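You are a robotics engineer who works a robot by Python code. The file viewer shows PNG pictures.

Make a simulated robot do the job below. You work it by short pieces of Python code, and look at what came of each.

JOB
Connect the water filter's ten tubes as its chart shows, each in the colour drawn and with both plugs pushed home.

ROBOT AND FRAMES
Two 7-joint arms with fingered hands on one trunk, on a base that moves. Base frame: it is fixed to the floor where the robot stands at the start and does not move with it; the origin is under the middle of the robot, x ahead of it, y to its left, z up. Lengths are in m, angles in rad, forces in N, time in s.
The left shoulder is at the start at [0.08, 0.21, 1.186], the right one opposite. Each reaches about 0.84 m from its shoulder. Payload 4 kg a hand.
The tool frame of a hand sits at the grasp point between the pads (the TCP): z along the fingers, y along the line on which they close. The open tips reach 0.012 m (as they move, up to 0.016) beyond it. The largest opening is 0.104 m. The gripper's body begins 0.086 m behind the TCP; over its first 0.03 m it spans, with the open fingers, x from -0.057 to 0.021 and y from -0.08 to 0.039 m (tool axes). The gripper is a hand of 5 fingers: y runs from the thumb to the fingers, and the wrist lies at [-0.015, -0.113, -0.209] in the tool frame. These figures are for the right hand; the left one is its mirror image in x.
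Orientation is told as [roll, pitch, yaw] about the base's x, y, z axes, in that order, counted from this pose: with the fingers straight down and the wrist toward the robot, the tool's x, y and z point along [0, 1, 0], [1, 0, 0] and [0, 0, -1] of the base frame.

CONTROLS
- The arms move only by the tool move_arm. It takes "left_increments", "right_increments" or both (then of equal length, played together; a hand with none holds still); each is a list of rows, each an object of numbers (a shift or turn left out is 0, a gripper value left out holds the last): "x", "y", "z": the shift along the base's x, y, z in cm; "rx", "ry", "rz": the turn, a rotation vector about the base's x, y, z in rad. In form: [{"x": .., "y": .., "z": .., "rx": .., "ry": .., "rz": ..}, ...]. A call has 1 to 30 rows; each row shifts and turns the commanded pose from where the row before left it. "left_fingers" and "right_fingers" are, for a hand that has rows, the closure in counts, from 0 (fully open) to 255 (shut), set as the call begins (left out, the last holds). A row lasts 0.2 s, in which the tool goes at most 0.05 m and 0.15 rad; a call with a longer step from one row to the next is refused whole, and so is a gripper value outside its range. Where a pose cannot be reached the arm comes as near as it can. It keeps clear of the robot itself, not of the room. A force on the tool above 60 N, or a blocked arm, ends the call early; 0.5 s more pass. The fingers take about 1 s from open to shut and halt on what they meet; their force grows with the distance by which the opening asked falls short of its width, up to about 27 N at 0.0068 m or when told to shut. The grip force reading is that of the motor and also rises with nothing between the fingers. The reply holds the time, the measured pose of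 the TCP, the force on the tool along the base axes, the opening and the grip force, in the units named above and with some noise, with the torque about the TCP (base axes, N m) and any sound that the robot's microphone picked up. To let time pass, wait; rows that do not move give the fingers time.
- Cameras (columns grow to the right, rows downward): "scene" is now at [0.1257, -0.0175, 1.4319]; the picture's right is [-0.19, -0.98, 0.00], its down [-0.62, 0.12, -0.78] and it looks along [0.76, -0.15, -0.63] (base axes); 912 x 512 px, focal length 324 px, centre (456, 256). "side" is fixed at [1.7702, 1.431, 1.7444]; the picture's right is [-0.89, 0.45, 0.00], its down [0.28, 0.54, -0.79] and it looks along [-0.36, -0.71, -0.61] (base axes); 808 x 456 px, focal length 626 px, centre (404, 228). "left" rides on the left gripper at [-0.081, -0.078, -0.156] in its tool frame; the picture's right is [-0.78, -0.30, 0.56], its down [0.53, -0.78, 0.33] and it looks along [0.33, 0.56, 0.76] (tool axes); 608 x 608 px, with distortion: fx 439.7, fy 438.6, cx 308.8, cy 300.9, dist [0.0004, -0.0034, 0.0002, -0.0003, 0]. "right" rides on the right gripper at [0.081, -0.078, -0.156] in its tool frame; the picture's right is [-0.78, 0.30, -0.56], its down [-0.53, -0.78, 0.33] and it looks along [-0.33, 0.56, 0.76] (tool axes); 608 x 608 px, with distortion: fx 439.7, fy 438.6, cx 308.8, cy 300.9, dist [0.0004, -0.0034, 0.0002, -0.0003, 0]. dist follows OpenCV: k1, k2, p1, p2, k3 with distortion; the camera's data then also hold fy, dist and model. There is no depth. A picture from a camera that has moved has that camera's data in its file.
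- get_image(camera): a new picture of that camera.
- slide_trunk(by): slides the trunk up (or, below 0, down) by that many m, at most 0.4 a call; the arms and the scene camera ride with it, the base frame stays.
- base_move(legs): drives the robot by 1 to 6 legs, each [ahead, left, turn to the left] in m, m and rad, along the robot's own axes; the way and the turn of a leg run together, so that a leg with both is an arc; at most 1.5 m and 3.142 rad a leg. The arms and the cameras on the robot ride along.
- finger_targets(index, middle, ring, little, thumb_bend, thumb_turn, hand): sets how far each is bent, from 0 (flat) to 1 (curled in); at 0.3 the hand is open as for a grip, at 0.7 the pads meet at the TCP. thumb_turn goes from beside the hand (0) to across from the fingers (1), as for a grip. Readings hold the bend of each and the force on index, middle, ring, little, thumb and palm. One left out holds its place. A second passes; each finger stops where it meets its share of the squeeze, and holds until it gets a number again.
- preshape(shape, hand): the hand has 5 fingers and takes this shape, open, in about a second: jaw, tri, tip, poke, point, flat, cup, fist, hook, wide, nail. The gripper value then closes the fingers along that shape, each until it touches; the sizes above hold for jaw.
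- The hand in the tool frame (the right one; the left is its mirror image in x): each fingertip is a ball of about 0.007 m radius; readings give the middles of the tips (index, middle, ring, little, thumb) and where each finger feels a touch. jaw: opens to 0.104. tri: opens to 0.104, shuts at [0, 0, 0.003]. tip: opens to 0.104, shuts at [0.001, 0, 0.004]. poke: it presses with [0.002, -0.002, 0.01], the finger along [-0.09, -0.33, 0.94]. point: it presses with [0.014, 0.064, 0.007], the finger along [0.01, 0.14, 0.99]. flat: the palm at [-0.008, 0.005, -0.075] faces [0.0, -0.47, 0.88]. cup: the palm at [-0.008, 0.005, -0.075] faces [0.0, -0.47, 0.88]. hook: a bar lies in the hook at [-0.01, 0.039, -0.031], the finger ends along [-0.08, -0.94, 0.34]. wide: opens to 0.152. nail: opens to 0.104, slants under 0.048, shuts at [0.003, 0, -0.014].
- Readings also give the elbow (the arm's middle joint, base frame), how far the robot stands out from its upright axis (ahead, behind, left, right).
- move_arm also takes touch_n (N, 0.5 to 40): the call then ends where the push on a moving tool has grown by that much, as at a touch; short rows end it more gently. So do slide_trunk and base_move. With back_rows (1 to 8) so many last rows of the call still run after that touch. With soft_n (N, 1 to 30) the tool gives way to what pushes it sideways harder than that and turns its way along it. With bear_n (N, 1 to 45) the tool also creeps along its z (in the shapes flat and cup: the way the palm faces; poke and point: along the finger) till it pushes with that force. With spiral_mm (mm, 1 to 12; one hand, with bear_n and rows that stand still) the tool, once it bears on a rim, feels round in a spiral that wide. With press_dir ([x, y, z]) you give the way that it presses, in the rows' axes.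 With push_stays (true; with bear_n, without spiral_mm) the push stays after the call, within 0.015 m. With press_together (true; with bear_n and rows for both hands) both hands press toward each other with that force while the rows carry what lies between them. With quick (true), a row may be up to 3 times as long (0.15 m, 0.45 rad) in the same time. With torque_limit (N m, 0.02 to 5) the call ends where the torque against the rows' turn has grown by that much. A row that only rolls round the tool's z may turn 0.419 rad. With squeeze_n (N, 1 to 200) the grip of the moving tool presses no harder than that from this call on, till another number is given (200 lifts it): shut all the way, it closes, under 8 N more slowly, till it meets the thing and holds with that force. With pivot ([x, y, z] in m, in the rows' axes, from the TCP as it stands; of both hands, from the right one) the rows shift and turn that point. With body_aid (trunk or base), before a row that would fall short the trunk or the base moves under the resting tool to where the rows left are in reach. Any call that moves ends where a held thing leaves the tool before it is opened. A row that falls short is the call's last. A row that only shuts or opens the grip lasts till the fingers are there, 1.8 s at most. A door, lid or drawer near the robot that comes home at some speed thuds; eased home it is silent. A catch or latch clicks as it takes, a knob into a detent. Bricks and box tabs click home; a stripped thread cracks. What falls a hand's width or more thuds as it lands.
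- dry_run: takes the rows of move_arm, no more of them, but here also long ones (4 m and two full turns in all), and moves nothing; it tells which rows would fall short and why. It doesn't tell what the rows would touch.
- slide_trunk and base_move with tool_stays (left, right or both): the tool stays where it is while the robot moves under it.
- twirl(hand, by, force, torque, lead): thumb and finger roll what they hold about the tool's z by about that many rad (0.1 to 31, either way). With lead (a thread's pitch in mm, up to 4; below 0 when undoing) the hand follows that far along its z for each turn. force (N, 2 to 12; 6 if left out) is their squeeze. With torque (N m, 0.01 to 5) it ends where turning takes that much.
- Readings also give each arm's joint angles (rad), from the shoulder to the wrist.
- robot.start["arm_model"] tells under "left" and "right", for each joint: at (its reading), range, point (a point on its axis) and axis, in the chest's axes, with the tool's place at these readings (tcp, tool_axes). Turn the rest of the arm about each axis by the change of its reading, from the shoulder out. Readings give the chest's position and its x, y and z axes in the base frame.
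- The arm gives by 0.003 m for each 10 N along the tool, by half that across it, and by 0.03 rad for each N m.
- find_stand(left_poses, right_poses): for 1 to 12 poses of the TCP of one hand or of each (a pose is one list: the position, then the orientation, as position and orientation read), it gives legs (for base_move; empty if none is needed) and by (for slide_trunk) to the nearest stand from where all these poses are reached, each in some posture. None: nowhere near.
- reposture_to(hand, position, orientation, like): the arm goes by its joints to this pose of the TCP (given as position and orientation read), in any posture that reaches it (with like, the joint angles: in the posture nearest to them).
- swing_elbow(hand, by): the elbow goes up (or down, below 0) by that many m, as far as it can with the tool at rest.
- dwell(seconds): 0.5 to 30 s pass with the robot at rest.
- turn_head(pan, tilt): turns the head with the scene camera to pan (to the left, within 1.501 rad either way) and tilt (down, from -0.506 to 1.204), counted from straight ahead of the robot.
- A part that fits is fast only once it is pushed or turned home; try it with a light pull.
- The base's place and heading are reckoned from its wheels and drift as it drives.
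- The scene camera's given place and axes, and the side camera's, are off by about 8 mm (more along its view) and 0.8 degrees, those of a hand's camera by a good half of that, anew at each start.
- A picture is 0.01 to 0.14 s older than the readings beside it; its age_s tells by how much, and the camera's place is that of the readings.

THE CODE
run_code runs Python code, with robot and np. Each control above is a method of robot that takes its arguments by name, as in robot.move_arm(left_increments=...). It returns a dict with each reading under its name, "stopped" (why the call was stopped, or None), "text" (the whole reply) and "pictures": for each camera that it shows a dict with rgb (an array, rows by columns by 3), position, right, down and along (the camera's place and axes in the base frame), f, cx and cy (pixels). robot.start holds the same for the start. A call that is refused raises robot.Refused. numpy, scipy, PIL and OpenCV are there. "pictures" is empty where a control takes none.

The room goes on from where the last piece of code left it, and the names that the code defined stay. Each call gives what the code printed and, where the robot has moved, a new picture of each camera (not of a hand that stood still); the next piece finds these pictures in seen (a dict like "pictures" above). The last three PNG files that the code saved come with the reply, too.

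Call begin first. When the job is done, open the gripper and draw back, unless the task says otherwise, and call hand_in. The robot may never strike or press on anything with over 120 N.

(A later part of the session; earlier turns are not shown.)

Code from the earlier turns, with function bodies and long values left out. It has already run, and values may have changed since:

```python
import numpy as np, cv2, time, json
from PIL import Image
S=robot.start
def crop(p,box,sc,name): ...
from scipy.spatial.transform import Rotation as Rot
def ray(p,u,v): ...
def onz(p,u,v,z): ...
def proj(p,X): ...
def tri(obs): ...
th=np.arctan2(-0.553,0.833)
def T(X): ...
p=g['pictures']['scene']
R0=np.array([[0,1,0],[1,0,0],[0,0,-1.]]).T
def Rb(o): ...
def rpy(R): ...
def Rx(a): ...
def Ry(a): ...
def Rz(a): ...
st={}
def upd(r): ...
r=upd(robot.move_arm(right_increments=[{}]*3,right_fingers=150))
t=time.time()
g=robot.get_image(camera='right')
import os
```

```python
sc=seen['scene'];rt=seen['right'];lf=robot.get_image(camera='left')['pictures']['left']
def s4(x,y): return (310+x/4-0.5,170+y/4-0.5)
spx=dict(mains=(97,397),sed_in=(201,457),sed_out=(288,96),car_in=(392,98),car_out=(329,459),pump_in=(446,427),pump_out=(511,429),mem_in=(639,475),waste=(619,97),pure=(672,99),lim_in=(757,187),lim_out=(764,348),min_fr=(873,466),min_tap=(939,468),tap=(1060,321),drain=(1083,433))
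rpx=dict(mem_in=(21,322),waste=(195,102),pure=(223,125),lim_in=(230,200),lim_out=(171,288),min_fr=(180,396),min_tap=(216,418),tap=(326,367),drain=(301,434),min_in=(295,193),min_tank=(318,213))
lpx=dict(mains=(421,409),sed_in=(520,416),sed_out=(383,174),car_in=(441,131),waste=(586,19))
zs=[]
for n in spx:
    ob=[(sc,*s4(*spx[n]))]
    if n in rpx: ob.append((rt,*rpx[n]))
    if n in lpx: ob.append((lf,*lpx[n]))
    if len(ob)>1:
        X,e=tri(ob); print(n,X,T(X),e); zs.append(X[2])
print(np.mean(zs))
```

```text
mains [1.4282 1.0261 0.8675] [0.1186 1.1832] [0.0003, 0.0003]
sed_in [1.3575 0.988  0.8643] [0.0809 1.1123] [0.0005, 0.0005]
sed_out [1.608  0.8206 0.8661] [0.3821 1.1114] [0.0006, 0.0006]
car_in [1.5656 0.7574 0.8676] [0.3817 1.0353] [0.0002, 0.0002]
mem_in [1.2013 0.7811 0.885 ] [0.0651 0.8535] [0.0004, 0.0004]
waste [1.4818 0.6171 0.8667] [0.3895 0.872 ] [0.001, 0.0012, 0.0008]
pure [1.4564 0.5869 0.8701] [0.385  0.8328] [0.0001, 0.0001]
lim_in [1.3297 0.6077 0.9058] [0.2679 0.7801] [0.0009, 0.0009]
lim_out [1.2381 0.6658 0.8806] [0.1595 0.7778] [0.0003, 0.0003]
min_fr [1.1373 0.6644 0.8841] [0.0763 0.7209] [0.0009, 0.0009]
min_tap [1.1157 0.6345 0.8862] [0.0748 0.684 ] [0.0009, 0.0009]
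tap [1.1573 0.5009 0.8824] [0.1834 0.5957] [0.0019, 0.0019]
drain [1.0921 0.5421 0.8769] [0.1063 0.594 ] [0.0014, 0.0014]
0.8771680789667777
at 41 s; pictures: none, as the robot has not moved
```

```python
AM=robot.start['arm_model']
class Arm:
    def __init__(s,m):
        s.q0=np.array(m['at']);s.lim=np.array(m['range']);s.p=np.array(m['point']);s.a=np.array(m['axis']);s.a/=np.linalg.norm(s.a,axis=1)[:,None]
        s.tcp=np.array(m['tcp']);s.R=np.array(m['tool_axes']).T
        u,_,v=np.linalg.svd(s.R);s.R=u@v
        s.K=[np.array([[0,-a[2],a[1]],[a[2],0,-a[0]],[-a[1],a[0],0]]) for a in s.a];s.K2=[k@k for k in s.K]
    def fk(s,q):
        R=np.eye(3);t=np.zeros(3);P=np.zeros((7,3));A=np.zeros((7,3));I=np.eye(3)
        for i in range(7):
            P[i]=R@s.p[i]+t;A[i]=R@s.a[i]
            d=q[i]-s.q0[i];Ri=I+np.sin(d)*s.K[i]+(1-np.cos(d))*s.K2[i]
            t=t+R@(s.p[i]-Ri@s.p[i]);R=R@Ri
        return R@s.tcp+t,R@s.R,P,A
    def ik(s,p,R,q,it=60,margin=0.05,center=0.02):
        q=np.array(q,float);lo=s.lim[:,0]+margin;hi=s.lim[:,1]-margin;mid=s.lim.mean(1);hw=(s.lim[:,1]-s.lim[:,0])/2
        for k in range(it):
            x,Rc,P,A=s.fk(q)
            E=R@Rc.T;w=np.array([E[2,1]-E[1,2],E[0,2]-E[2,0],E[1,0]-E[0,1]])/2
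            an=np.arctan2(np.linalg.norm(w),(np.trace(E)-1)/2);w=w/(np.linalg.norm(w)+1e-9)*an
            e=np.r_[p-x,0.25*w]
            if k>12 and np.linalg.norm(e)<3e-4: break
            J=np.vstack([np.cross(A,x-P).T,0.25*A.T])
            free=np.ones(7)
            for _ in range(2):
                Jf=J*free;Ji=Jf.T@np.linalg.inv(Jf@Jf.T+4e-4*np.eye(6))
                z=-((q-mid)/hw)**5*(0.4 if k<12 else 0)*free
                dq=Ji@e+z-Ji@(Jf@z)
                hit=((q<=lo+1e-6)&(dq<0))|((q>=hi-1e-6)&(dq>0))
                if not hit.any():break
                free[hit]=0
            m=np.abs(dq).max()
            if m>0.35:dq*=0.35/m
            q=np.clip(q+dq,lo,hi)
        return q,np.linalg.norm(e)
ARM={h:Arm(AM[h]) for h in('left','right')}
for h in ARM:
    x,R,P,A=ARM[h].fk(st[h+'_joint angles']);C=np.array(st['chest axes']);c=np.array(st['chest position'])
    print(h,C@x+c,st[h+'_position'],rpy(C@R),C@P[3]+c,st[h+'_elbow'])
PW={}
for n in spx: PW[n]=np.r_[T(onz(sc,*s4(*spx[n]),0.877)),0.877]
for n in('min_in','min_tank'): PW[n]=np.r_[T(onz(rt,*rpx[n],0.877)),0.877]
PW['fridge']=PW['tap']*2-PW['drain'];PW['tank']=PW['tap']*3-2*PW['drain']
for n in PW: print(n,PW[n])
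SG={'left':1,'right':-1}
def Rins(h,psi,a=np.pi/4): return Rz(psi)@Rx(-SG[h]*a)@R0
def Rpick(h,psi,a=np.pi/4): return Rz(psi)@Rx(SG[h]*(np.pi/2-a))@R0
t=time.time()
for cz in(1.2,1.3,1.4):
  for bu in(-0.36,-0.26):
    for pu in(0.08,0.385):
      for dv in(-0.25,0,0.25):
        s=''
        for psi in range(-120,121,15):
            q,e=ARM['right'].ik(np.array([pu-bu,dv,0.9-cz]),Rins('right',np.radians(psi)),ARM['right'].q0,it=40)
            el=ARM['right'].fk(q)[2][3]
            s+='.' if e>0.002 else ('o' if el[2]+cz>0.95 else 'l')
        print(cz,bu,pu,dv,s)
print(time.time()-t)
```

```text
left [1.0981 1.552  1.102 ] [1.3854, 1.023, 1.0977] [-0.0016 -0.0038  0.5531] [0.8821 1.3941 1.0542] [1.1446, 1.1478, 1.0542]
right [1.2745 1.155  1.1054] [1.1087, 0.6871, 1.1015] [-0.0002 -0.0034  0.5529] [1.0895 1.0103 1.0384] [0.8957, 0.7876, 1.0394]
mains [0.1124 1.179  0.877 ]
sed_in [0.0732 1.1081 0.877 ]
sed_out [0.3717 1.1074 0.877 ]
car_in [0.3722 1.0329 0.877 ]
car_out [0.0744 1.0336 0.877 ]
pump_in [0.0985 0.9678 0.877 ]
pump_out [0.0984 0.9294 0.877 ]
mem_in [0.0699 0.8536 0.877 ]
waste [0.3788 0.871  0.877 ]
pure [0.3781 0.8332 0.877 ]
lim_in [0.2956 0.7762 0.877 ]
lim_out [0.1622 0.7776 0.877 ]
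min_fr [0.0805 0.7184 0.877 ]
min_tap [0.0804 0.6804 0.877 ]
tap [0.1892 0.5916 0.877 ]
drain [0.1071 0.5927 0.877 ]
min_in [0.366  0.7183 0.877 ]
min_tank [0.3645 0.6801 0.877 ]
fridge [0.2713 0.5905 0.877 ]
tank [0.3534 0.5895 0.877 ]
1.2 -0.36 0.08 -0.25 llllllllllloooo..
1.2 -0.36 0.08 0 oolllllllllllooo.
1.2 -0.36 0.08 0.25 ...ooolllllooo...
1.2 -0.36 0.385 -0.25 .ooooooo.........
1.2 -0.36 0.385 0 ...oooooo........
1.2 -0.36 0.385 0.25 .................
1.2 -0.26 0.08 -0.25 lloooollllloooooo
1.2 -0.26 0.08 0 o..lllllllllllooo
1.2 -0.26 0.08 0.25 ...oolllllllloo..
1.2 -0.26 0.385 -0.25 oolllllooo.......
1.2 -0.26 0.385 0 .ooollllooo......
1.2 -0.26 0.385 0.25 .....ooooo.......
1.3 -0.36 0.08 -0.25 oooooooooooooo...
1.3 -0.36 0.08 0 .oooooooooooooo..
1.3 -0.36 0.08 0.25 ....ooooooooo....
1.3 -0.36 0.385 -0.25 ..ooooo..........
1.3 -0.36 0.385 0 ....oooo.........
1.3 -0.36 0.385 0.25 .................
1.3 -0.26 0.08 -0.25 ooooooooooooooooo
1.3 -0.26 0.08 0 .oooooooooooooooo
1.3 -0.26 0.08 0.25 ....oooooooooo...
1.3 -0.26 0.385 -0.25 ooooooooo........
1.3 -0.26 0.385 0 ..oooooooo.......
1.3 -0.26 0.385 0.25 .......o.........
1.4 -0.36 0.08 -0.25 oooooooooooo.....
1.4 -0.36 0.08 0 ..ooooooooooo....
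1.4 -0.36 0.08 0.25 .....ooooooo.....
1.4 -0.36 0.385 -0.25 ....o............
1.4 -0.36 0.385 0 .................
1.4 -0.36 0.385 0.25 .................
1.4 -0.26 0.08 -0.25 ooooooooooooooooo
1.4 -0.26 0.08 0 ....oooooooooooo.
1.4 -0.26 0.08 0.25 .....oooooooo....
1.4 -0.26 0.385 -0.25 .ooooooo.........
1.4 -0.26 0.385 0 ...oooooo........
1.4 -0.26 0.385 0.25 .................
11.822078704833984
at 41 s; pictures: none, as the robot has not moved
```

```python
FR={'o':np.array([0.675,0.106,0.]),'th':th}
def W2B(p): return FR['o']+Rz(FR['th'])@np.asarray(p,float)
def B2W(p): return Rz(-FR['th'])@(np.asarray(p,float)-FR['o'])
def pose(h): return B2W(st[h+'_position']),Rz(-FR['th'])@Rb(st[h+'_orientation'])
def chest(): return B2W(st['chest position']),Rz(-FR['th'])@np.array(st['chest axes']).T
def basep():
    x=st['robot x, y, heading'];p=B2W([x[0],x[1],0]);return np.array([p[0],p[1],x[2]-FR['th']])
def rotvec(R): return Rot.from_matrix(R).as_rotvec()
def interp(p0,Ra,p1,Rb_,n):
    w=rotvec(Rb_@Ra.T)
    return [(p0+(p1-p0)*k/n,Rot.from_rotvec(w*k/n).as_matrix()@Ra) for k in range(1,n+1)]
def nsteps(p0,Ra,p1,Rb_,ds,dr): return max(1,int(np.ceil(max(np.linalg.norm(p1-p0)/ds,np.linalg.norm(rotvec(Rb_@Ra.T))/dr))))
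def torows(p0,Ra,seq):
    rows=[];M=Rz(FR['th'])
    for p,R in seq:
        d=M@(p-p0)*100;w=M@rotvec(R@Ra.T)
        rows.append(dict(x=float(d[0]),y=float(d[1]),z=float(d[2]),rx=float(w[0]),ry=float(w[1]),rz=float(w[2])));p0,Ra=p,R
    return rows
def sounds(r): return [l for l in r['text'].split('\n') if any(w in l.lower() for w in('sound','heard','click','thud','short','stopp','spiral','touch'))]
def go(left=None,right=None,ds=0.03,dr=0.11,hold=0,check=True,quiet=False,**kw):
    """targets (p,R) in table frame; p or R may be None"""
    tg={h:t for h,t in(('left',left),('right',right)) if t is not None};cur={h:pose(h) for h in tg}
    tg={h:(cur[h][0] if t[0] is None else np.array(t[0],float),cur[h][1] if t[1] is None else t[1]) for h,t in tg.items()}
    n=max(nsteps(*cur[h],*tg[h],ds,dr) for h in tg)
    rows={h:torows(*cur[h],interp(*cur[h],*tg[h],n))+[{}]*hold for h in tg};n+=hold
    for i in range(0,n,30):
        a={h+'_increments':rows[h][i:i+30] for h in tg}
        if check:
            d=robot.dry_run(**a)
            if DRYBAD(d): raise RuntimeError('dry run: '+d['text'])
        r=upd(robot.move_arm(**a,**kw))
        if r['stopped']: 
            if not quiet: print('STOPPED',r['stopped'])
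            break
    if not quiet:
        for h in tg:
            p,R=pose(h);e=np.linalg.norm(p-tg[h][0]);ew=np.linalg.norm(rotvec(R@tg[h][1].T))
            if e>0.004 or ew>0.03: print('off',h,round(e,4),round(ew,3),p)
    return r
r=upd(robot.base_move(legs=[[0.125,0,-0.034]]));print(basep())
d=robot.dry_run(right_increments=[{'z':-2}]);print(d)
d=robot.dry_run(right_increments=[{'x':50}]);print(d)
```

```text
[-0.2892  0.8687 -0.0029]
{'stopped': None, 'text': 'every row is in reach\nright fingertips at the last pose, as now bent (base frame): [[1.221, 0.593, 1.078], [1.189, 0.605, 1.13], [1.178, 0.592, 1.137], [1.17, 0.584, 1.144], [1.172, 0.626, 1.079]]', 'every row is in reach': '', 'right fingertips at the last pose, as now bent (base frame)': [[1.221, 0.593, 1.078], [1.189, 0.605, 1.13], [1.178, 0.592, 1.137], [1.17, 0.584, 1.144], [1.172, 0.626, 1.079]], 'pictures': {}}
{'stopped': None, 'text': 'right hand would fall short: row 1 (row 1: joint 4 at its end (1 is at the shoulder); short by 0.143 m and 0.0 rad; no clear posture reaches the last pose from here; it does with the base 0.141 m ahead and 0.141 to the left; with body_aid the robot looks for a place from which the rows are in reach)\nright fingertips at the last pose, as now bent (base frame): [[1.721, 0.593, 1.098], [1.689, 0.605, 1.15], [1.678, 0.592, 1.157], [1.67, 0.584, 1.164], [1.672, 0.626, 1.099]]', 'right hand would fall short': 'row 1 (row 1: joint 4 at its end (1 is at the shoulder); short by 0.143 m and 0.0 rad; no clear posture reaches the last pose from here; it does with the base 0.141 m ahead and 0.141 to the left; with body_aid the robot looks for a place from which the rows are in reach)', 'right fingertips at the last pose, as now bent (base frame)': [[1.721, 0.593, 1.098], [1.689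, 0.605, 1.15], [1.678, 0.592, 1.157], [1.67, 0.584, 1.164], [1.672, 0.626, 1.099]], 'pictures': {}}
at 43 s; pictures: scene, right, left, side
```

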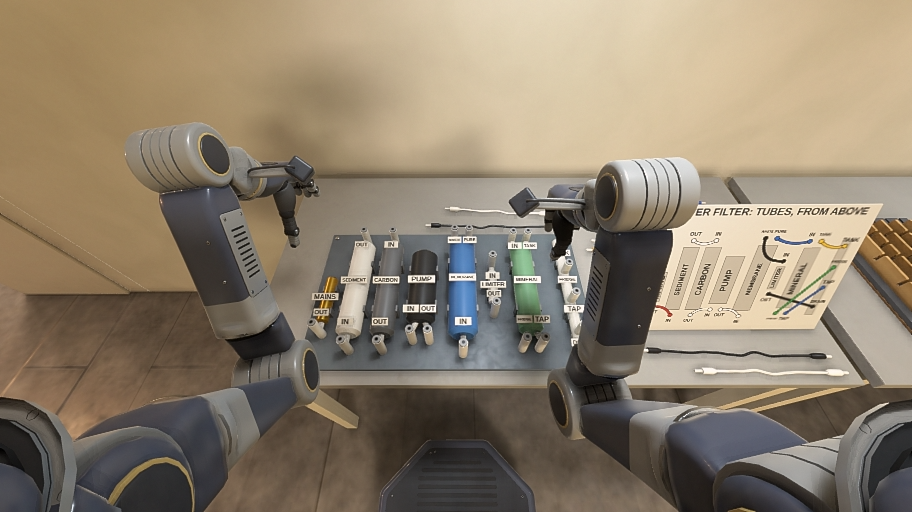

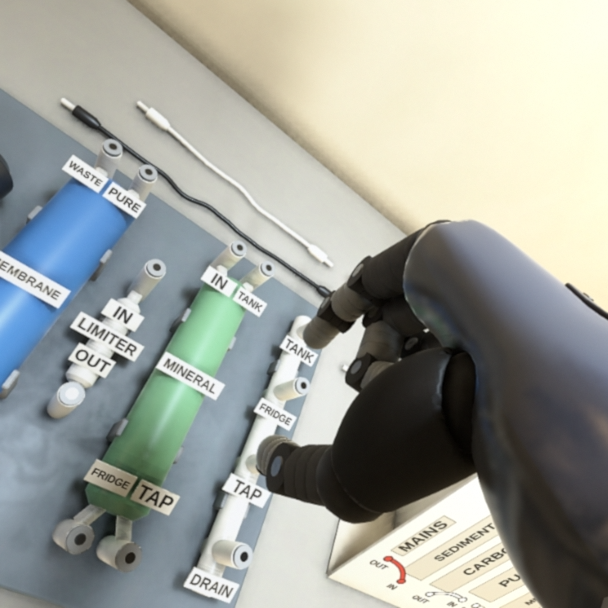

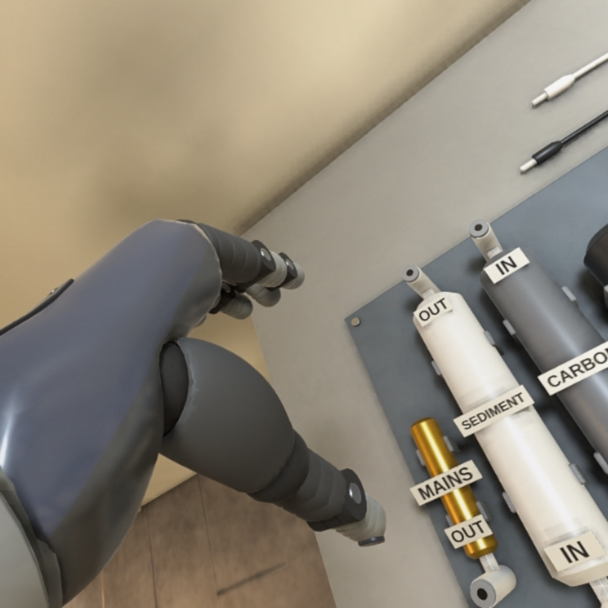

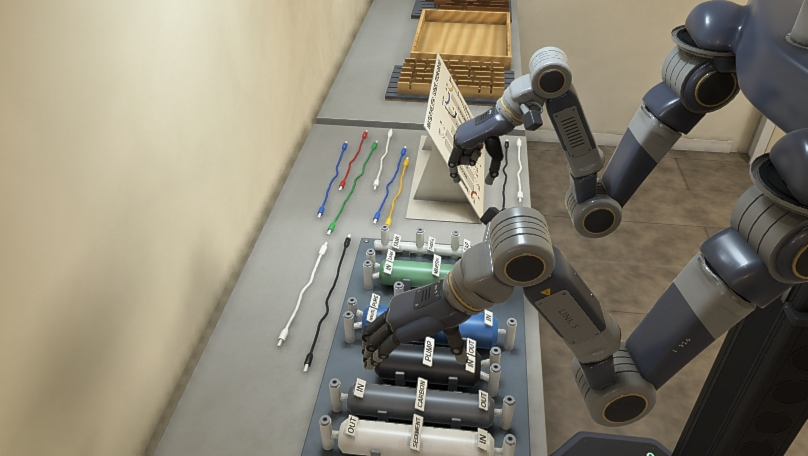

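```python
def DRYBAD(d): return 'every row is in reach' not in d['text']
CAL={c:(np.eye(3),np.zeros(3)) for c in('left','right','scene','side')}
def raw(cam,p=None):
    if p is None: p=robot.get_image(camera=cam)['pictures'][cam]
    q=dict(p);q['cam']=cam
    q['Rraw']=np.array([p['right'],p['down'],p['along']]).T;q['praw']=np.array(p['position'])
    u,_,v=np.linalg.svd(q['Rraw']);q['Rraw']=u@v
    if cam in('left','right'): q['tcpB']=(np.array(st[cam+'_position']),Rb(st[cam+'_orientation']))
    return q
def fix(q):
    dR,dt=CAL[q['cam']];M=Rz(-FR['th'])
    R=M@q['Rraw']@dR;q['position']=B2W(q['praw']+q['Rraw']@dt);q['right'],q['down'],q['along']=R.T
    return q
def snap(cam,p=None): return fix(raw(cam,p))
upd(robot.preshape(shape='tip',hand='left'))
go(left=((0.2,1.25,1.08),R0),left_fingers=150)
views=[]
def E(r,p,y): return Rz(y)@Ry(p)@Rx(r)@R0
plan=[((0.15,0.68,1.0),(0,0,0)),((0.22,0.70,0.98),(0.0,0.1,-0.6)),((0.30,0.68,0.98),(0.2,0,-0.5)),((0.30,0.80,0.97),(0.5,0,-0.5)),((0.28,0.90,0.98),(0.7,0,-0.2)),((0.15,0.88,0.97),(0.6,0,0.2)),((0.12,0.85,0.98),(0.2,0,0.5)),((0.08,0.72,0.97),(0.1,0,0.0)),((0.12,0.95,1.0),(0.3,0,-0.3)),((0.16,0.66,1.02),(0.1,0,-0.9))]
for p,o in plan:
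    try:
        go(right=(p,E(*o)),hold=2);views.append(snap('right'))
    except RuntimeError as e: print(p,o,str(e)[:250])
go(right=((0.1,0.55,1.12),R0))
for p,o in plan:
    p=(p[0],1.76-p[1],p[2]);o=(-o[0],o[1],-o[2])
    try:
        go(left=(p,E(*o)),hold=2);views.append(snap('left'))
    except RuntimeError as e: print(p,o,str(e)[:250])
go(left=((0.1,1.25,1.12),R0))
def sheet(ims,name,nc=5,sz=300):
    ims=[cv2.resize(i,(sz,int(sz*i.shape[0]/i.shape[1])),interpolation=cv2.INTER_AREA if i.shape[1]>sz else cv2.INTER_CUBIC) for i in ims]
    hh=max(i.shape[0] for i in ims);nr=(len(ims)+nc-1)//nc;o=np.zeros((nr*hh,nc*sz,3),np.uint8)
    for k,i in enumerate(ims): o[k//nc*hh:k//nc*hh+i.shape[0],k%nc*sz:(k%nc+1)*sz]=i
    Image.fromarray(o).save(name)
ims=[]
for v in views:
    im=v['rgb'].copy()
    for n,X in PW.items():
        u=proj(v,X)
        if (X-v['position'])@v['along']>0.02: cv2.circle(im,(int(u[0]),int(u[1])),4,(255,0,0),-1)
    ims.append(im)
sheet(ims,'a.png')
```

```text
off right 0.0042 0.006 [0.2171 0.697  0.9807]
off right 0.0041 0.008 [0.2963 0.6798 0.9784]
off right 0.0041 0.004 [0.304 0.801 0.97 ]
(0.12, 0.81, 1.0) (-0.3, 0, 0.3) dry run: left hand would fall short: row 8 (row 8: the arm would meet the other arm; short by 0.027 m and 0.035 rad; the last pose is in reach with the trunk moved by 0.1 m; with body_aid the robot looks for a place from which the rows are in reach)
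at 84 s; pictures: scene, right, left, side, a.png
```

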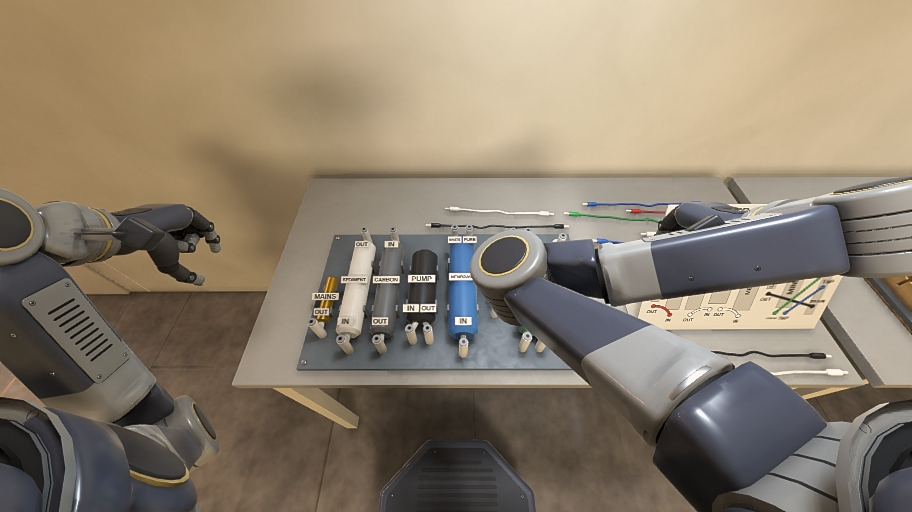

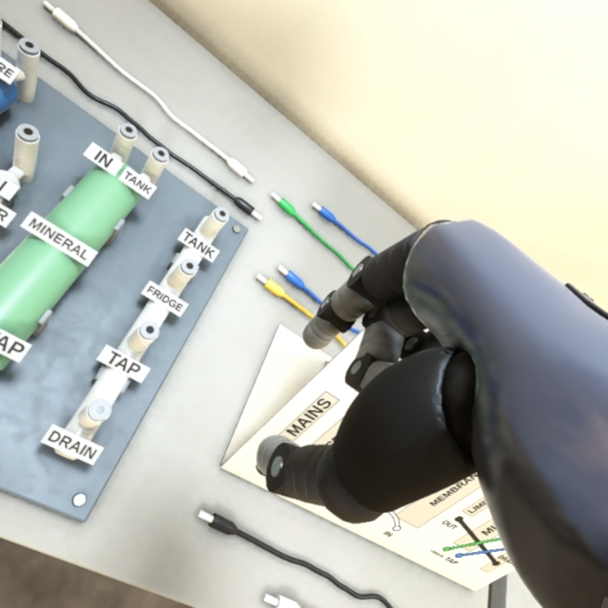

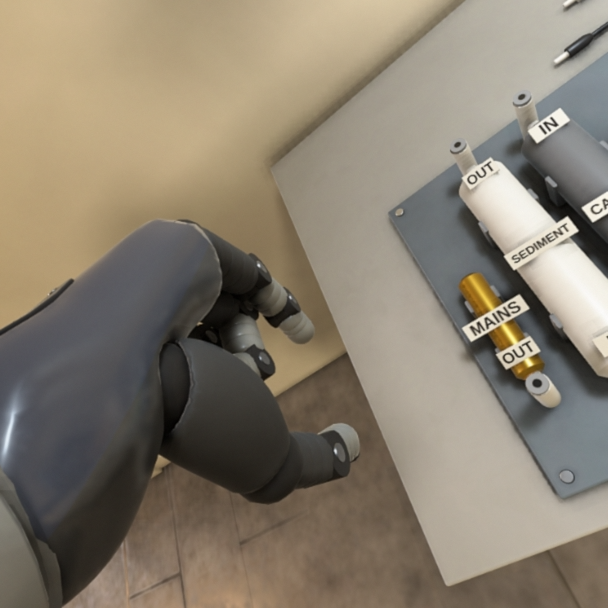

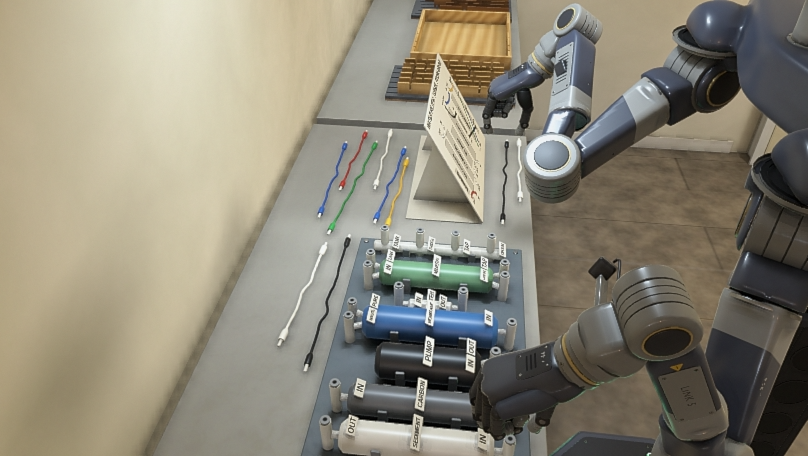

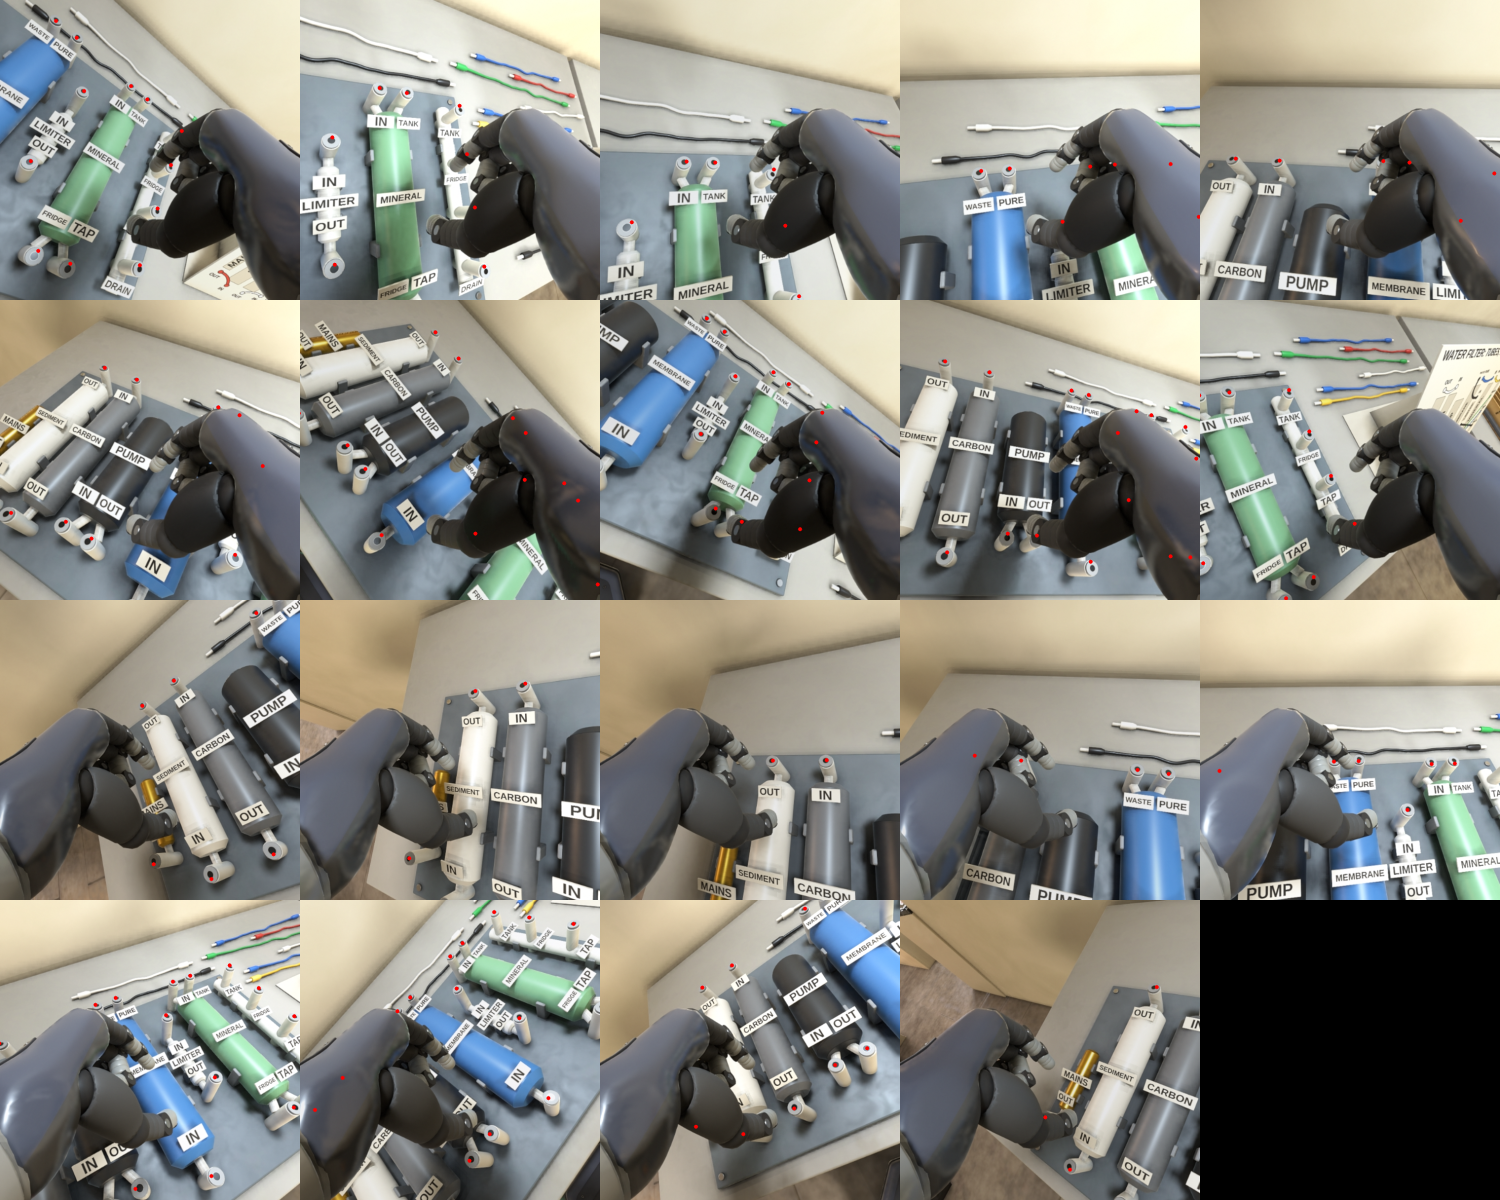

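```python
from scipy.optimize import least_squares
def rect(v,c,half,res,ex=(0,-1,0),ey=(-1,0,0),interp=cv2.INTER_CUBIC,img=None):
    """patch on a plane; image right = ex, image down = ey"""
    hx,hy=(half,half) if np.isscalar(half) else half
    nx=int(round(hx/res));ny=int(round(hy/res))
    gx,gy=np.meshgrid(np.arange(-nx,nx+1)*res,np.arange(-ny,ny+1)*res)
    X=np.asarray(c)+gx[...,None]*np.array(ex)+gy[...,None]*np.array(ey)
    u=proj(v,X).astype(np.float32)
    return cv2.remap(v['rgb'] if img is None else img,u[...,0],u[...,1],interp)
MASK={}
poly=np.array([(608,305),(560,280),(470,214),(420,222),(345,268),(298,330),(305,352),(345,390),(325,432),(255,432),(252,475),(300,510),(350,528),(440,495),(475,490),(520,608),(608,608)])
m=np.zeros((608,608),np.uint8);cv2.fillPoly(m,[poly],1);MASK['right']=cv2.dilate(m,np.ones((15,15)));MASK['left']=np.roll(MASK['right'][:,::-1],8,1);MASK['left'][300:,:10]=1
def visible(v,X,b=14):
    if (X-v['position'])@v['along']<0.03: return False
    u=proj(v,X);H,Wd=v['rgb'].shape[:2]
    if not(b<u[0]<Wd-b and b<u[1]<H-b): return False
    return not(v['cam'] in MASK and MASK[v['cam']][int(u[1]),int(u[0])])
pt=[]
for v in views:
    for n,X in PW.items():
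        if visible(v,X): pt.append(rect(v,X,0.018,0.0004))
print(len(pt));sheet(pt,'a.png',16,91)
```

```text
97
at 84 s; pictures: a.png
```

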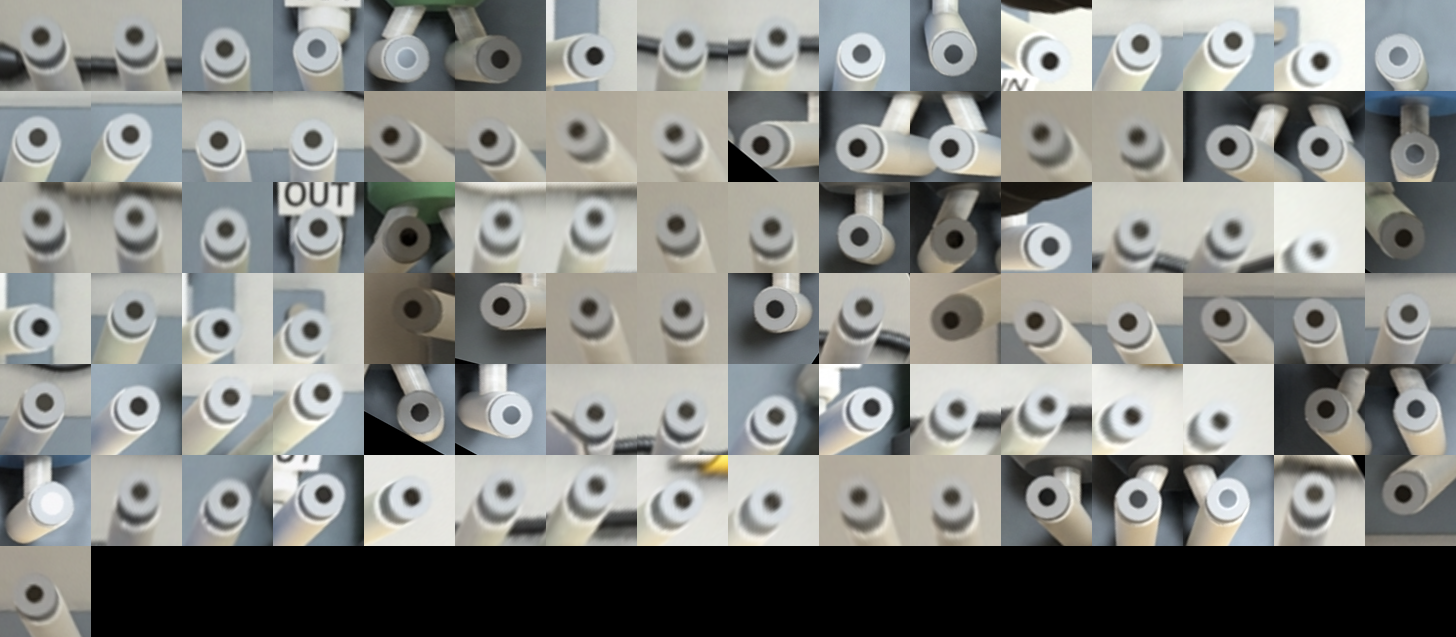

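```python
def detport(v,X,sr=0.010,res=0.0004):
    ro=0.0068;pt=cv2.cvtColor(rect(v,X,sr+ro,res),cv2.COLOR_RGB2GRAY).astype(np.float32)
    n=int(round(ro/res));gx,gy=np.meshgrid(np.arange(-n,n+1)*res,np.arange(-n,n+1)*res);rr=np.hypot(gx,gy)
    bl=max(0.0004,0.7*np.linalg.norm(X-v['position'])/v['f'])
    tp=(1/(1+np.exp(-(rr-0.0037)/bl*1.7))).astype(np.float32);mk=(rr<=ro).astype(np.float32)
    s=cv2.matchTemplate(pt,tp,cv2.TM_CCOEFF_NORMED,mask=mk);s=np.nan_to_num(s,nan=0,posinf=0,neginf=0)
    j,i=np.unravel_index(np.argmax(s),s.shape)
    if not(0<i<s.shape[1]-1 and 0<j<s.shape[0]-1): return None,0
    di=0.5*(s[j,i-1]-s[j,i+1])/(s[j,i-1]-2*s[j,i]+s[j,i+1]);dj=0.5*(s[j-1,i]-s[j+1,i])/(s[j-1,i]-2*s[j,i]+s[j+1,i])
    c=(s.shape[0]-1)/2;Y=X+np.array([-(j+dj-c)*res,-(i+di-c)*res,0])
    return Y,float(s[j,i])
def collect(views,thr=0.9,sr=0.010):
    ob=[]
    for k,v in enumerate(views):
        for n,X in PW.items():
            if visible(v,X):
                Y,s=detport(v,X,sr)
                if s>thr: ob.append((k,n,proj(v,Y),s))
    return ob
def bundle(views,ob,cams):
    names=list(PW);P0_=np.array([PW[n] for n in names])
    def setx(x):
        for i,c in enumerate(cams): CAL[c]=(Rot.from_rotvec(x[6*i:6*i+3]).as_matrix(),x[6*i+3:6*i+6].copy())
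        o=6*len(cams);P=x[o:o+40].reshape(20,2)
        for i,n in enumerate(names): PW[n]=np.r_[P[i],x[o+40]]
        for v in views: fix(v)
    def res(x):
        setx(x);r=np.concatenate([proj(views[k],PW[n])-u for k,n,u,s in ob])
        o=6*len(cams)
        return np.r_[r,x[:o]/0.02,(x[o:o+40]-P0_[:,:2].ravel())/0.1]
    x0=np.r_[np.concatenate([np.r_[rotvec(CAL[c][0]),CAL[c][1]] for c in cams]),P0_[:,:2].ravel(),P0_[0,2]]
    s=least_squares(res,x0,loss='soft_l1',x_scale=0.001);r=res(s.x)[:2*len(ob)].reshape(-1,2)
    return s,r
ob=collect(views);print(len(ob))
s,r=bundle(views,ob,['left','right']);print(s.x[:12],s.x[-1],np.sqrt((r**2).mean()))
for k in range(len(views)):
    i=[j for j,o in enumerate(ob) if o[0]==k]
    if i: print(k,len(i),r[i].mean(0).round(2),r[i].std(0).round(2))
for n in PW: print(n,PW[n],sum(o[1]==n for o in ob))
```

```text
95
[-0.003   0.0007  0.0035 -0.0011 -0.0009 -0.007   0.0017  0.0034 -0.0088  0.0004 -0.0019 -0.0002] 0.8832217817994089 0.9331494369738944
0 8 [-0.33  0.07] [0.42 0.38]
1 6 [-1.35  0.15] [0.33 0.21]
2 3 [ 2.47 -0.04] [0.44 0.09]
3 2 [ 0.44 -0.56] [0.19 0.02]
4 2 [0.08 0.37] [0.02 0.03]
5 5 [-0.41  0.85] [0.17 0.19]
6 5 [ 0.01 -0.85] [0.42 0.38]
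7 7 [0.41 0.25] [0.19 0.19]
8 8 [ 0.1  -0.51] [0.36 0.52]
9 5 [0.51 0.05] [0.36 0.35]
10 6 [-0.33  2.38] [0.23 1.09]
11 3 [ 1.2  -0.54] [0.41 0.61]
12 2 [-0.1   0.07] [0.16 0.09]
13 2 [-0.45  0.53] [0.04 0.09]
14 3 [0.61 1.1 ] [0.04 0.07]
15 10 [-0.34 -2.04] [0.48 0.51]
16 10 [-0.02  0.35] [0.36 0.37]
17 6 [ 0.1  -0.25] [0.39 0.27]
18 2 [ 0.65 -0.13] [0.55 0.27]
mains [0.1112 1.177  0.8832] 2
sed_in [0.0742 1.107  0.8832] 2
sed_out [0.3687 1.1078 0.8832] 9
car_in [0.3688 1.0326 0.8832] 8
car_out [0.0725 1.0326 0.8832] 4
pump_in [0.0952 0.9666 0.8832] 5
pump_out [0.0952 0.9286 0.8832] 5
mem_in [0.0646 0.852  0.8832] 3
waste [0.3757 0.8715 0.8832] 8
pure [0.3759 0.8334 0.8832] 7
lim_in [0.2914 0.7774 0.8832] 7
lim_out [0.1606 0.7771 0.8832] 5
min_fr [0.0774 0.7191 0.8832] 1
min_tap [0.0773 0.6808 0.8832] 2
tap [0.186  0.5936 0.8832] 2
drain [0.105  0.5925 0.8832] 2
min_in [0.3648 0.7191 0.8832] 7
min_tank [0.3648 0.6811 0.8832] 8
fridge [0.266  0.594  0.8832] 3
tank [0.3465 0.5933 0.8832] 5
at 84 s; pictures: none, as the robot has not moved
```

```python
for i in range(4):
    r=upd(robot.dwell(seconds=0.5));p=robot.get_image(camera='right')['pictures']['right']
    print(r['right_position'],r['right_orientation'],p['position'],p['along'],r['right_joint angles'])
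def elbow(h): return B2W(st[h+'_elbow'])
print(elbow('right'),elbow('left'),chest()[0])
def solve(h,p,R,q=None,**k):
    c,C=chest();return ARM[h].ik(C.T@(np.array(p)-c),C.T@R,ARM[h].q0 if q is None else q,**k)
def joints(h,q):
    c,C=chest();return ARM[h].fk(q)[2]@C.T+c
def repost(h,p,R,like):
    return upd(robot.reposture_to(hand=h,position=[float(x) for x in W2B(p)],orientation=[float(x) for x in rpy(Rz(FR['th'])@R)],like=[float(x) for x in like]))
Rh=Rx(0.5)@R0
q,e=solve('right',(0.1,0.55,1.15),Rh);print(q,e,joints('right',q))
```

```text
[1.0632, 0.5083, 1.1199] [0.004, 0.002, -0.584] [1.043  0.6165 1.2764] [ 0.28   -0.5826 -0.763 ] [-0.449, 1.189, 1.23, 2.208, -0.712, -2.012, -1.325]
[1.0632, 0.5083, 1.1199] [0.004, 0.002, -0.584] [1.0431 0.6165 1.2764] [ 0.2799 -0.5826 -0.763 ] [-0.449, 1.189, 1.23, 2.208, -0.712, -2.012, -1.325]
[1.0632, 0.5083, 1.1198] [0.004, 0.002, -0.584] [1.0431 0.6165 1.2763] [ 0.2799 -0.5825 -0.763 ] [-0.449, 1.189, 1.23, 2.208, -0.712, -2.012, -1.325]
[1.0632, 0.5083, 1.1198] [0.004, 0.002, -0.584] [1.0431 0.6165 1.2764] [ 0.2799 -0.5825 -0.7631] [-0.449, 1.189, 1.23, 2.208, -0.712, -2.012, -1.325]
[0.0312 0.7938 1.1865] [-0.1369  1.2357  1.0583] [-0.2892  0.8693  1.3057]
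[ 1.4274  0.8129 -0.7336  1.9668  1.3555 -1.7622  0.2844] 2.2299890699749767e-06 [[-0.213   0.6587  1.3759]
 [-0.213   0.6586  1.3059]
 [-0.2039  0.5939  1.2441]
 [-0.1974  0.4511  1.089 ]
 [-0.1437  0.4576  1.1707]
 [-0.0135  0.4365  1.3264]
 [ 0.0287  0.4634  1.2774]]
at 86 s; pictures: scene, side
```

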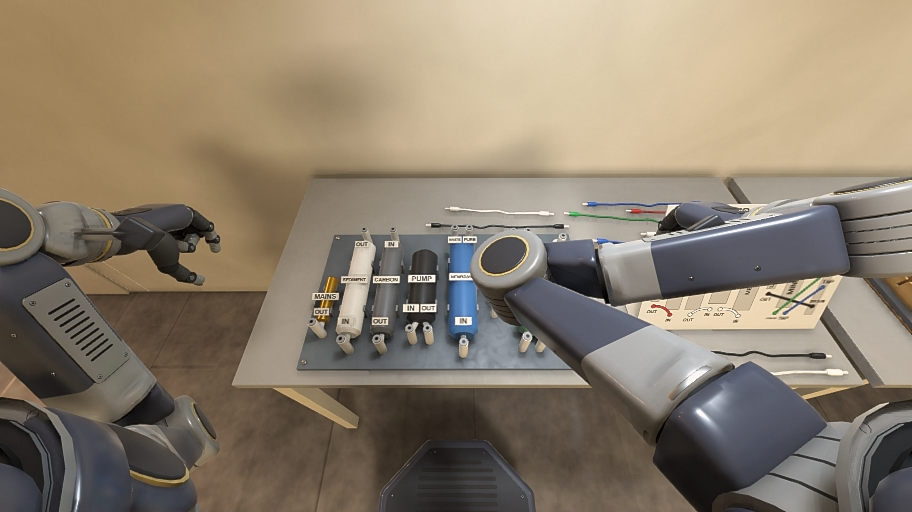

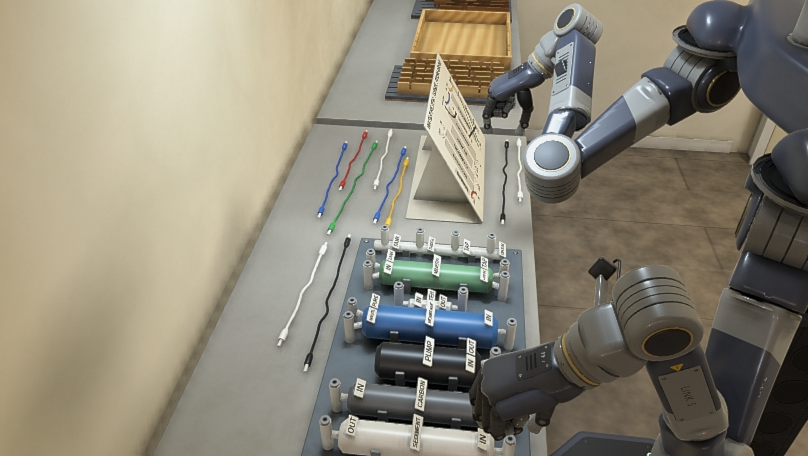

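```python
r=repost('right',(0.1,0.55,1.15),Rh,q);print(pose('right')[0],elbow('right'),st['right_joint angles'])
sv=[]
for pan,tilt in[(0,0.95),(0.5,0.8),(-0.5,1.0),(0,1.2),(0,0.95)]:
    upd(robot.turn_head(pan=pan,tilt=tilt));sv.append(snap('scene'))
dv=[snap('side')]
def calcam(vs,cam,thr,sr):
    ob=collect(vs,thr,sr)
    def res(x):
        CAL[cam]=(Rot.from_rotvec(x[:3]).as_matrix(),x[3:].copy())
        for v in vs: fix(v)
        return np.r_[np.concatenate([proj(vs[k],PW[n])-u for k,n,u,s in ob]),x/0.05]
    s=least_squares(res,np.r_[rotvec(CAL[cam][0]),CAL[cam][1]],loss='cauchy',f_scale=0.5,x_scale=0.001);r=res(s.x)[:-6].reshape(-1,2)
    print(cam,len(ob),s.x,np.median(np.abs(r)),(np.abs(r).max(1)>1).sum())
for i in range(2): calcam(sv,'scene',0.7,0.016 if i==0 else 0.008)
im=dv[0]['rgb'].copy();im=cv2.resize(im,None,fx=3,fy=3,interpolation=cv2.INTER_CUBIC)
for n,X in PW.items():
    u=proj(dv[0],X)*3+1;cv2.circle(im,(int(u[0]),int(u[1])),3,(255,0,0),-1)
Image.fromarray(im[640:,900:1650]).save('a.png')
```

```text
[0.1001 0.5503 1.1502] [-0.2328  0.4233  1.1188] [1.585, 0.942, -0.942, 1.974, 1.48, -1.597, 0.318]
scene 100 [ 0.0034 -0.0045 -0.0002  0.0035  0.0013  0.002 ] 0.1372216081462625 1
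scene 100 [ 0.0034 -0.0045 -0.0002  0.0035  0.0013  0.002 ] 0.1383126441350555 1
at 98 s; pictures: scene, right, side, a.png
```

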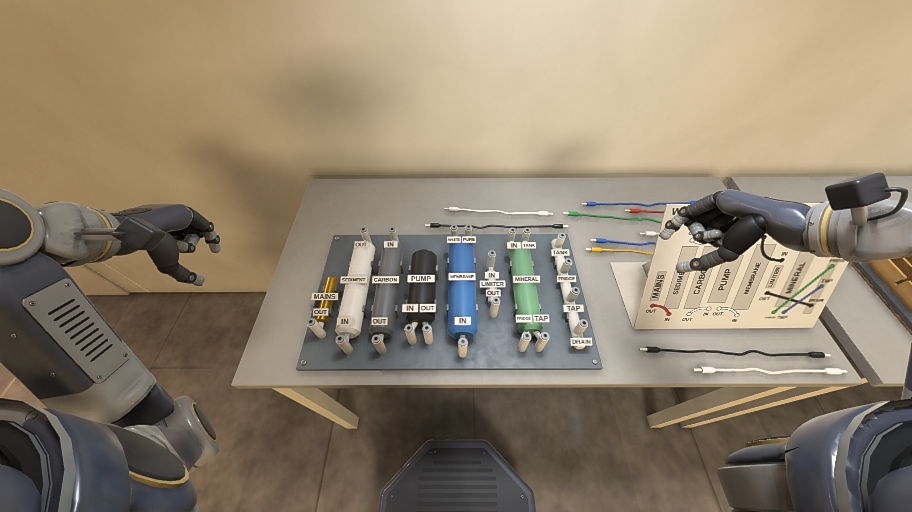

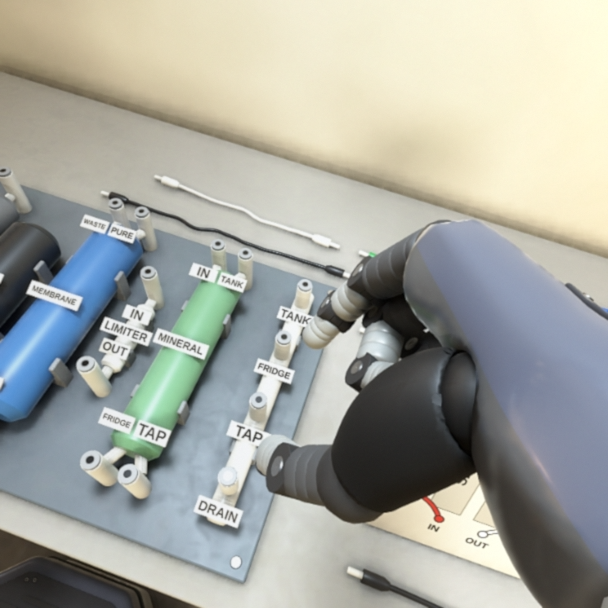

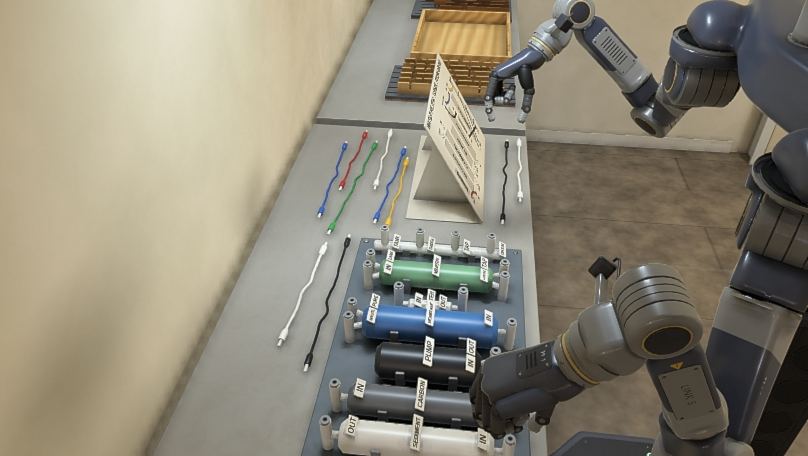

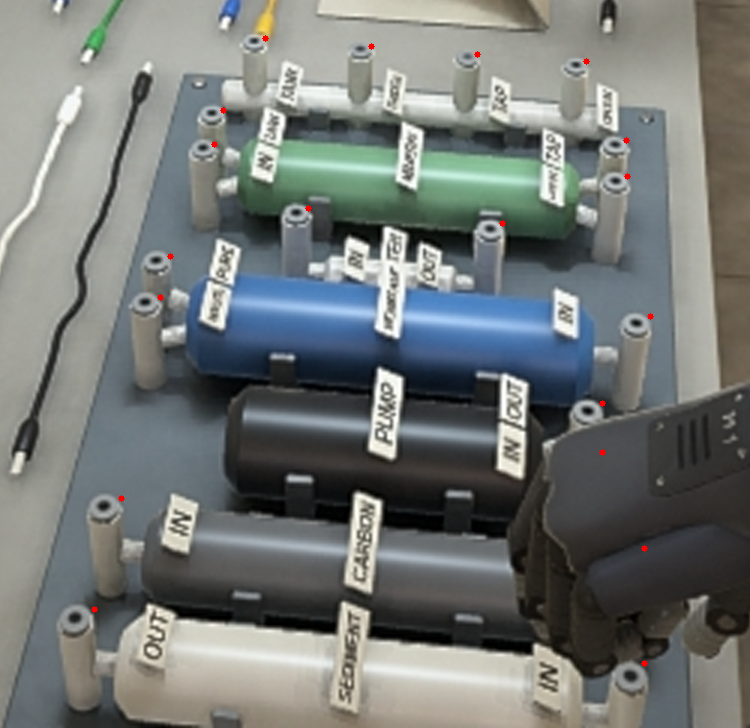

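```python
dv=[snap('side',S['pictures']['side'])]
calcam(dv,'side',0.7,0.016);calcam(dv,'side',0.7,0.008)
SIDE={k:dv[0][k].copy() for k in('position','right','down','along')}
_fix=fix
def fix(q):
    if q['cam']=='side': q.update(SIDE);return q
    return _fix(q)
def grid(im,c,half,res,step=0.01,lab=True):
    hx,hy=(half,half) if np.isscalar(half) else half
    im=im.copy();nx=int(round(hx/res));ny=int(round(hy/res))
    for v in np.arange(np.ceil((c[1]-hx)/step)*step,c[1]+hx,step):
        x=int(round(nx-(v-c[1])/res));cv2.line(im,(x,0),(x,8),(255,0,0),1);cv2.line(im,(x,im.shape[0]-8),(x,im.shape[0]),(255,0,0),1)
        if lab: cv2.putText(im,'%.2f'%v,(x-14,20),0,0.35,(255,0,0),1)
    for u in np.arange(np.ceil((c[0]-hy)/step)*step,c[0]+hy,step):
        y=int(round(ny-(u-c[0])/res));cv2.line(im,(0,y),(8,y),(255,0,0),1);cv2.line(im,(im.shape[1]-8,y),(im.shape[1],y),(255,0,0),1)
        if lab: cv2.putText(im,'%.2f'%u,(10,y+4),0,0.35,(255,0,0),1)
    return im
print('tipL black',tri([(views[3],63,325),(views[13],367,303),(views[14],292,305) ,(dv[0],305,371)]))
c=np.array([0.45,0.95,0.812])
ims=[grid(rect(views[k],c,0.04,0.0002),c,0.04,0.0002) for k in(3,13,10,8)]
c=np.array([0.51,0.90,0.812])
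ims+=[grid(rect(views[k],c,0.04,0.0002),c,0.04,0.0002) for k in(3,13,10,8)]
sheet(ims,'a.png',4,401)
c=np.array([0.33,0.52,0.812]);Image.fromarray(grid(rect(dv[0],c,(0.52,0.33),0.0008),c,(0.52,0.33),0.0008,0.05)).save('b.png')
```

```text
side 19 [-0.006  -0.0019 -0.0034  0.0112 -0.0094  0.0064] 0.09192919446647352 1
side 19 [-0.006  -0.0019 -0.0034  0.0112 -0.0094  0.0064] 0.09189659974221343 1
tipL black (array([0.442 , 0.9267, 0.8143]), [0.0284, 0.0275, 0.0778, 0.0288])
at 98 s; pictures: a.png, b.png
```

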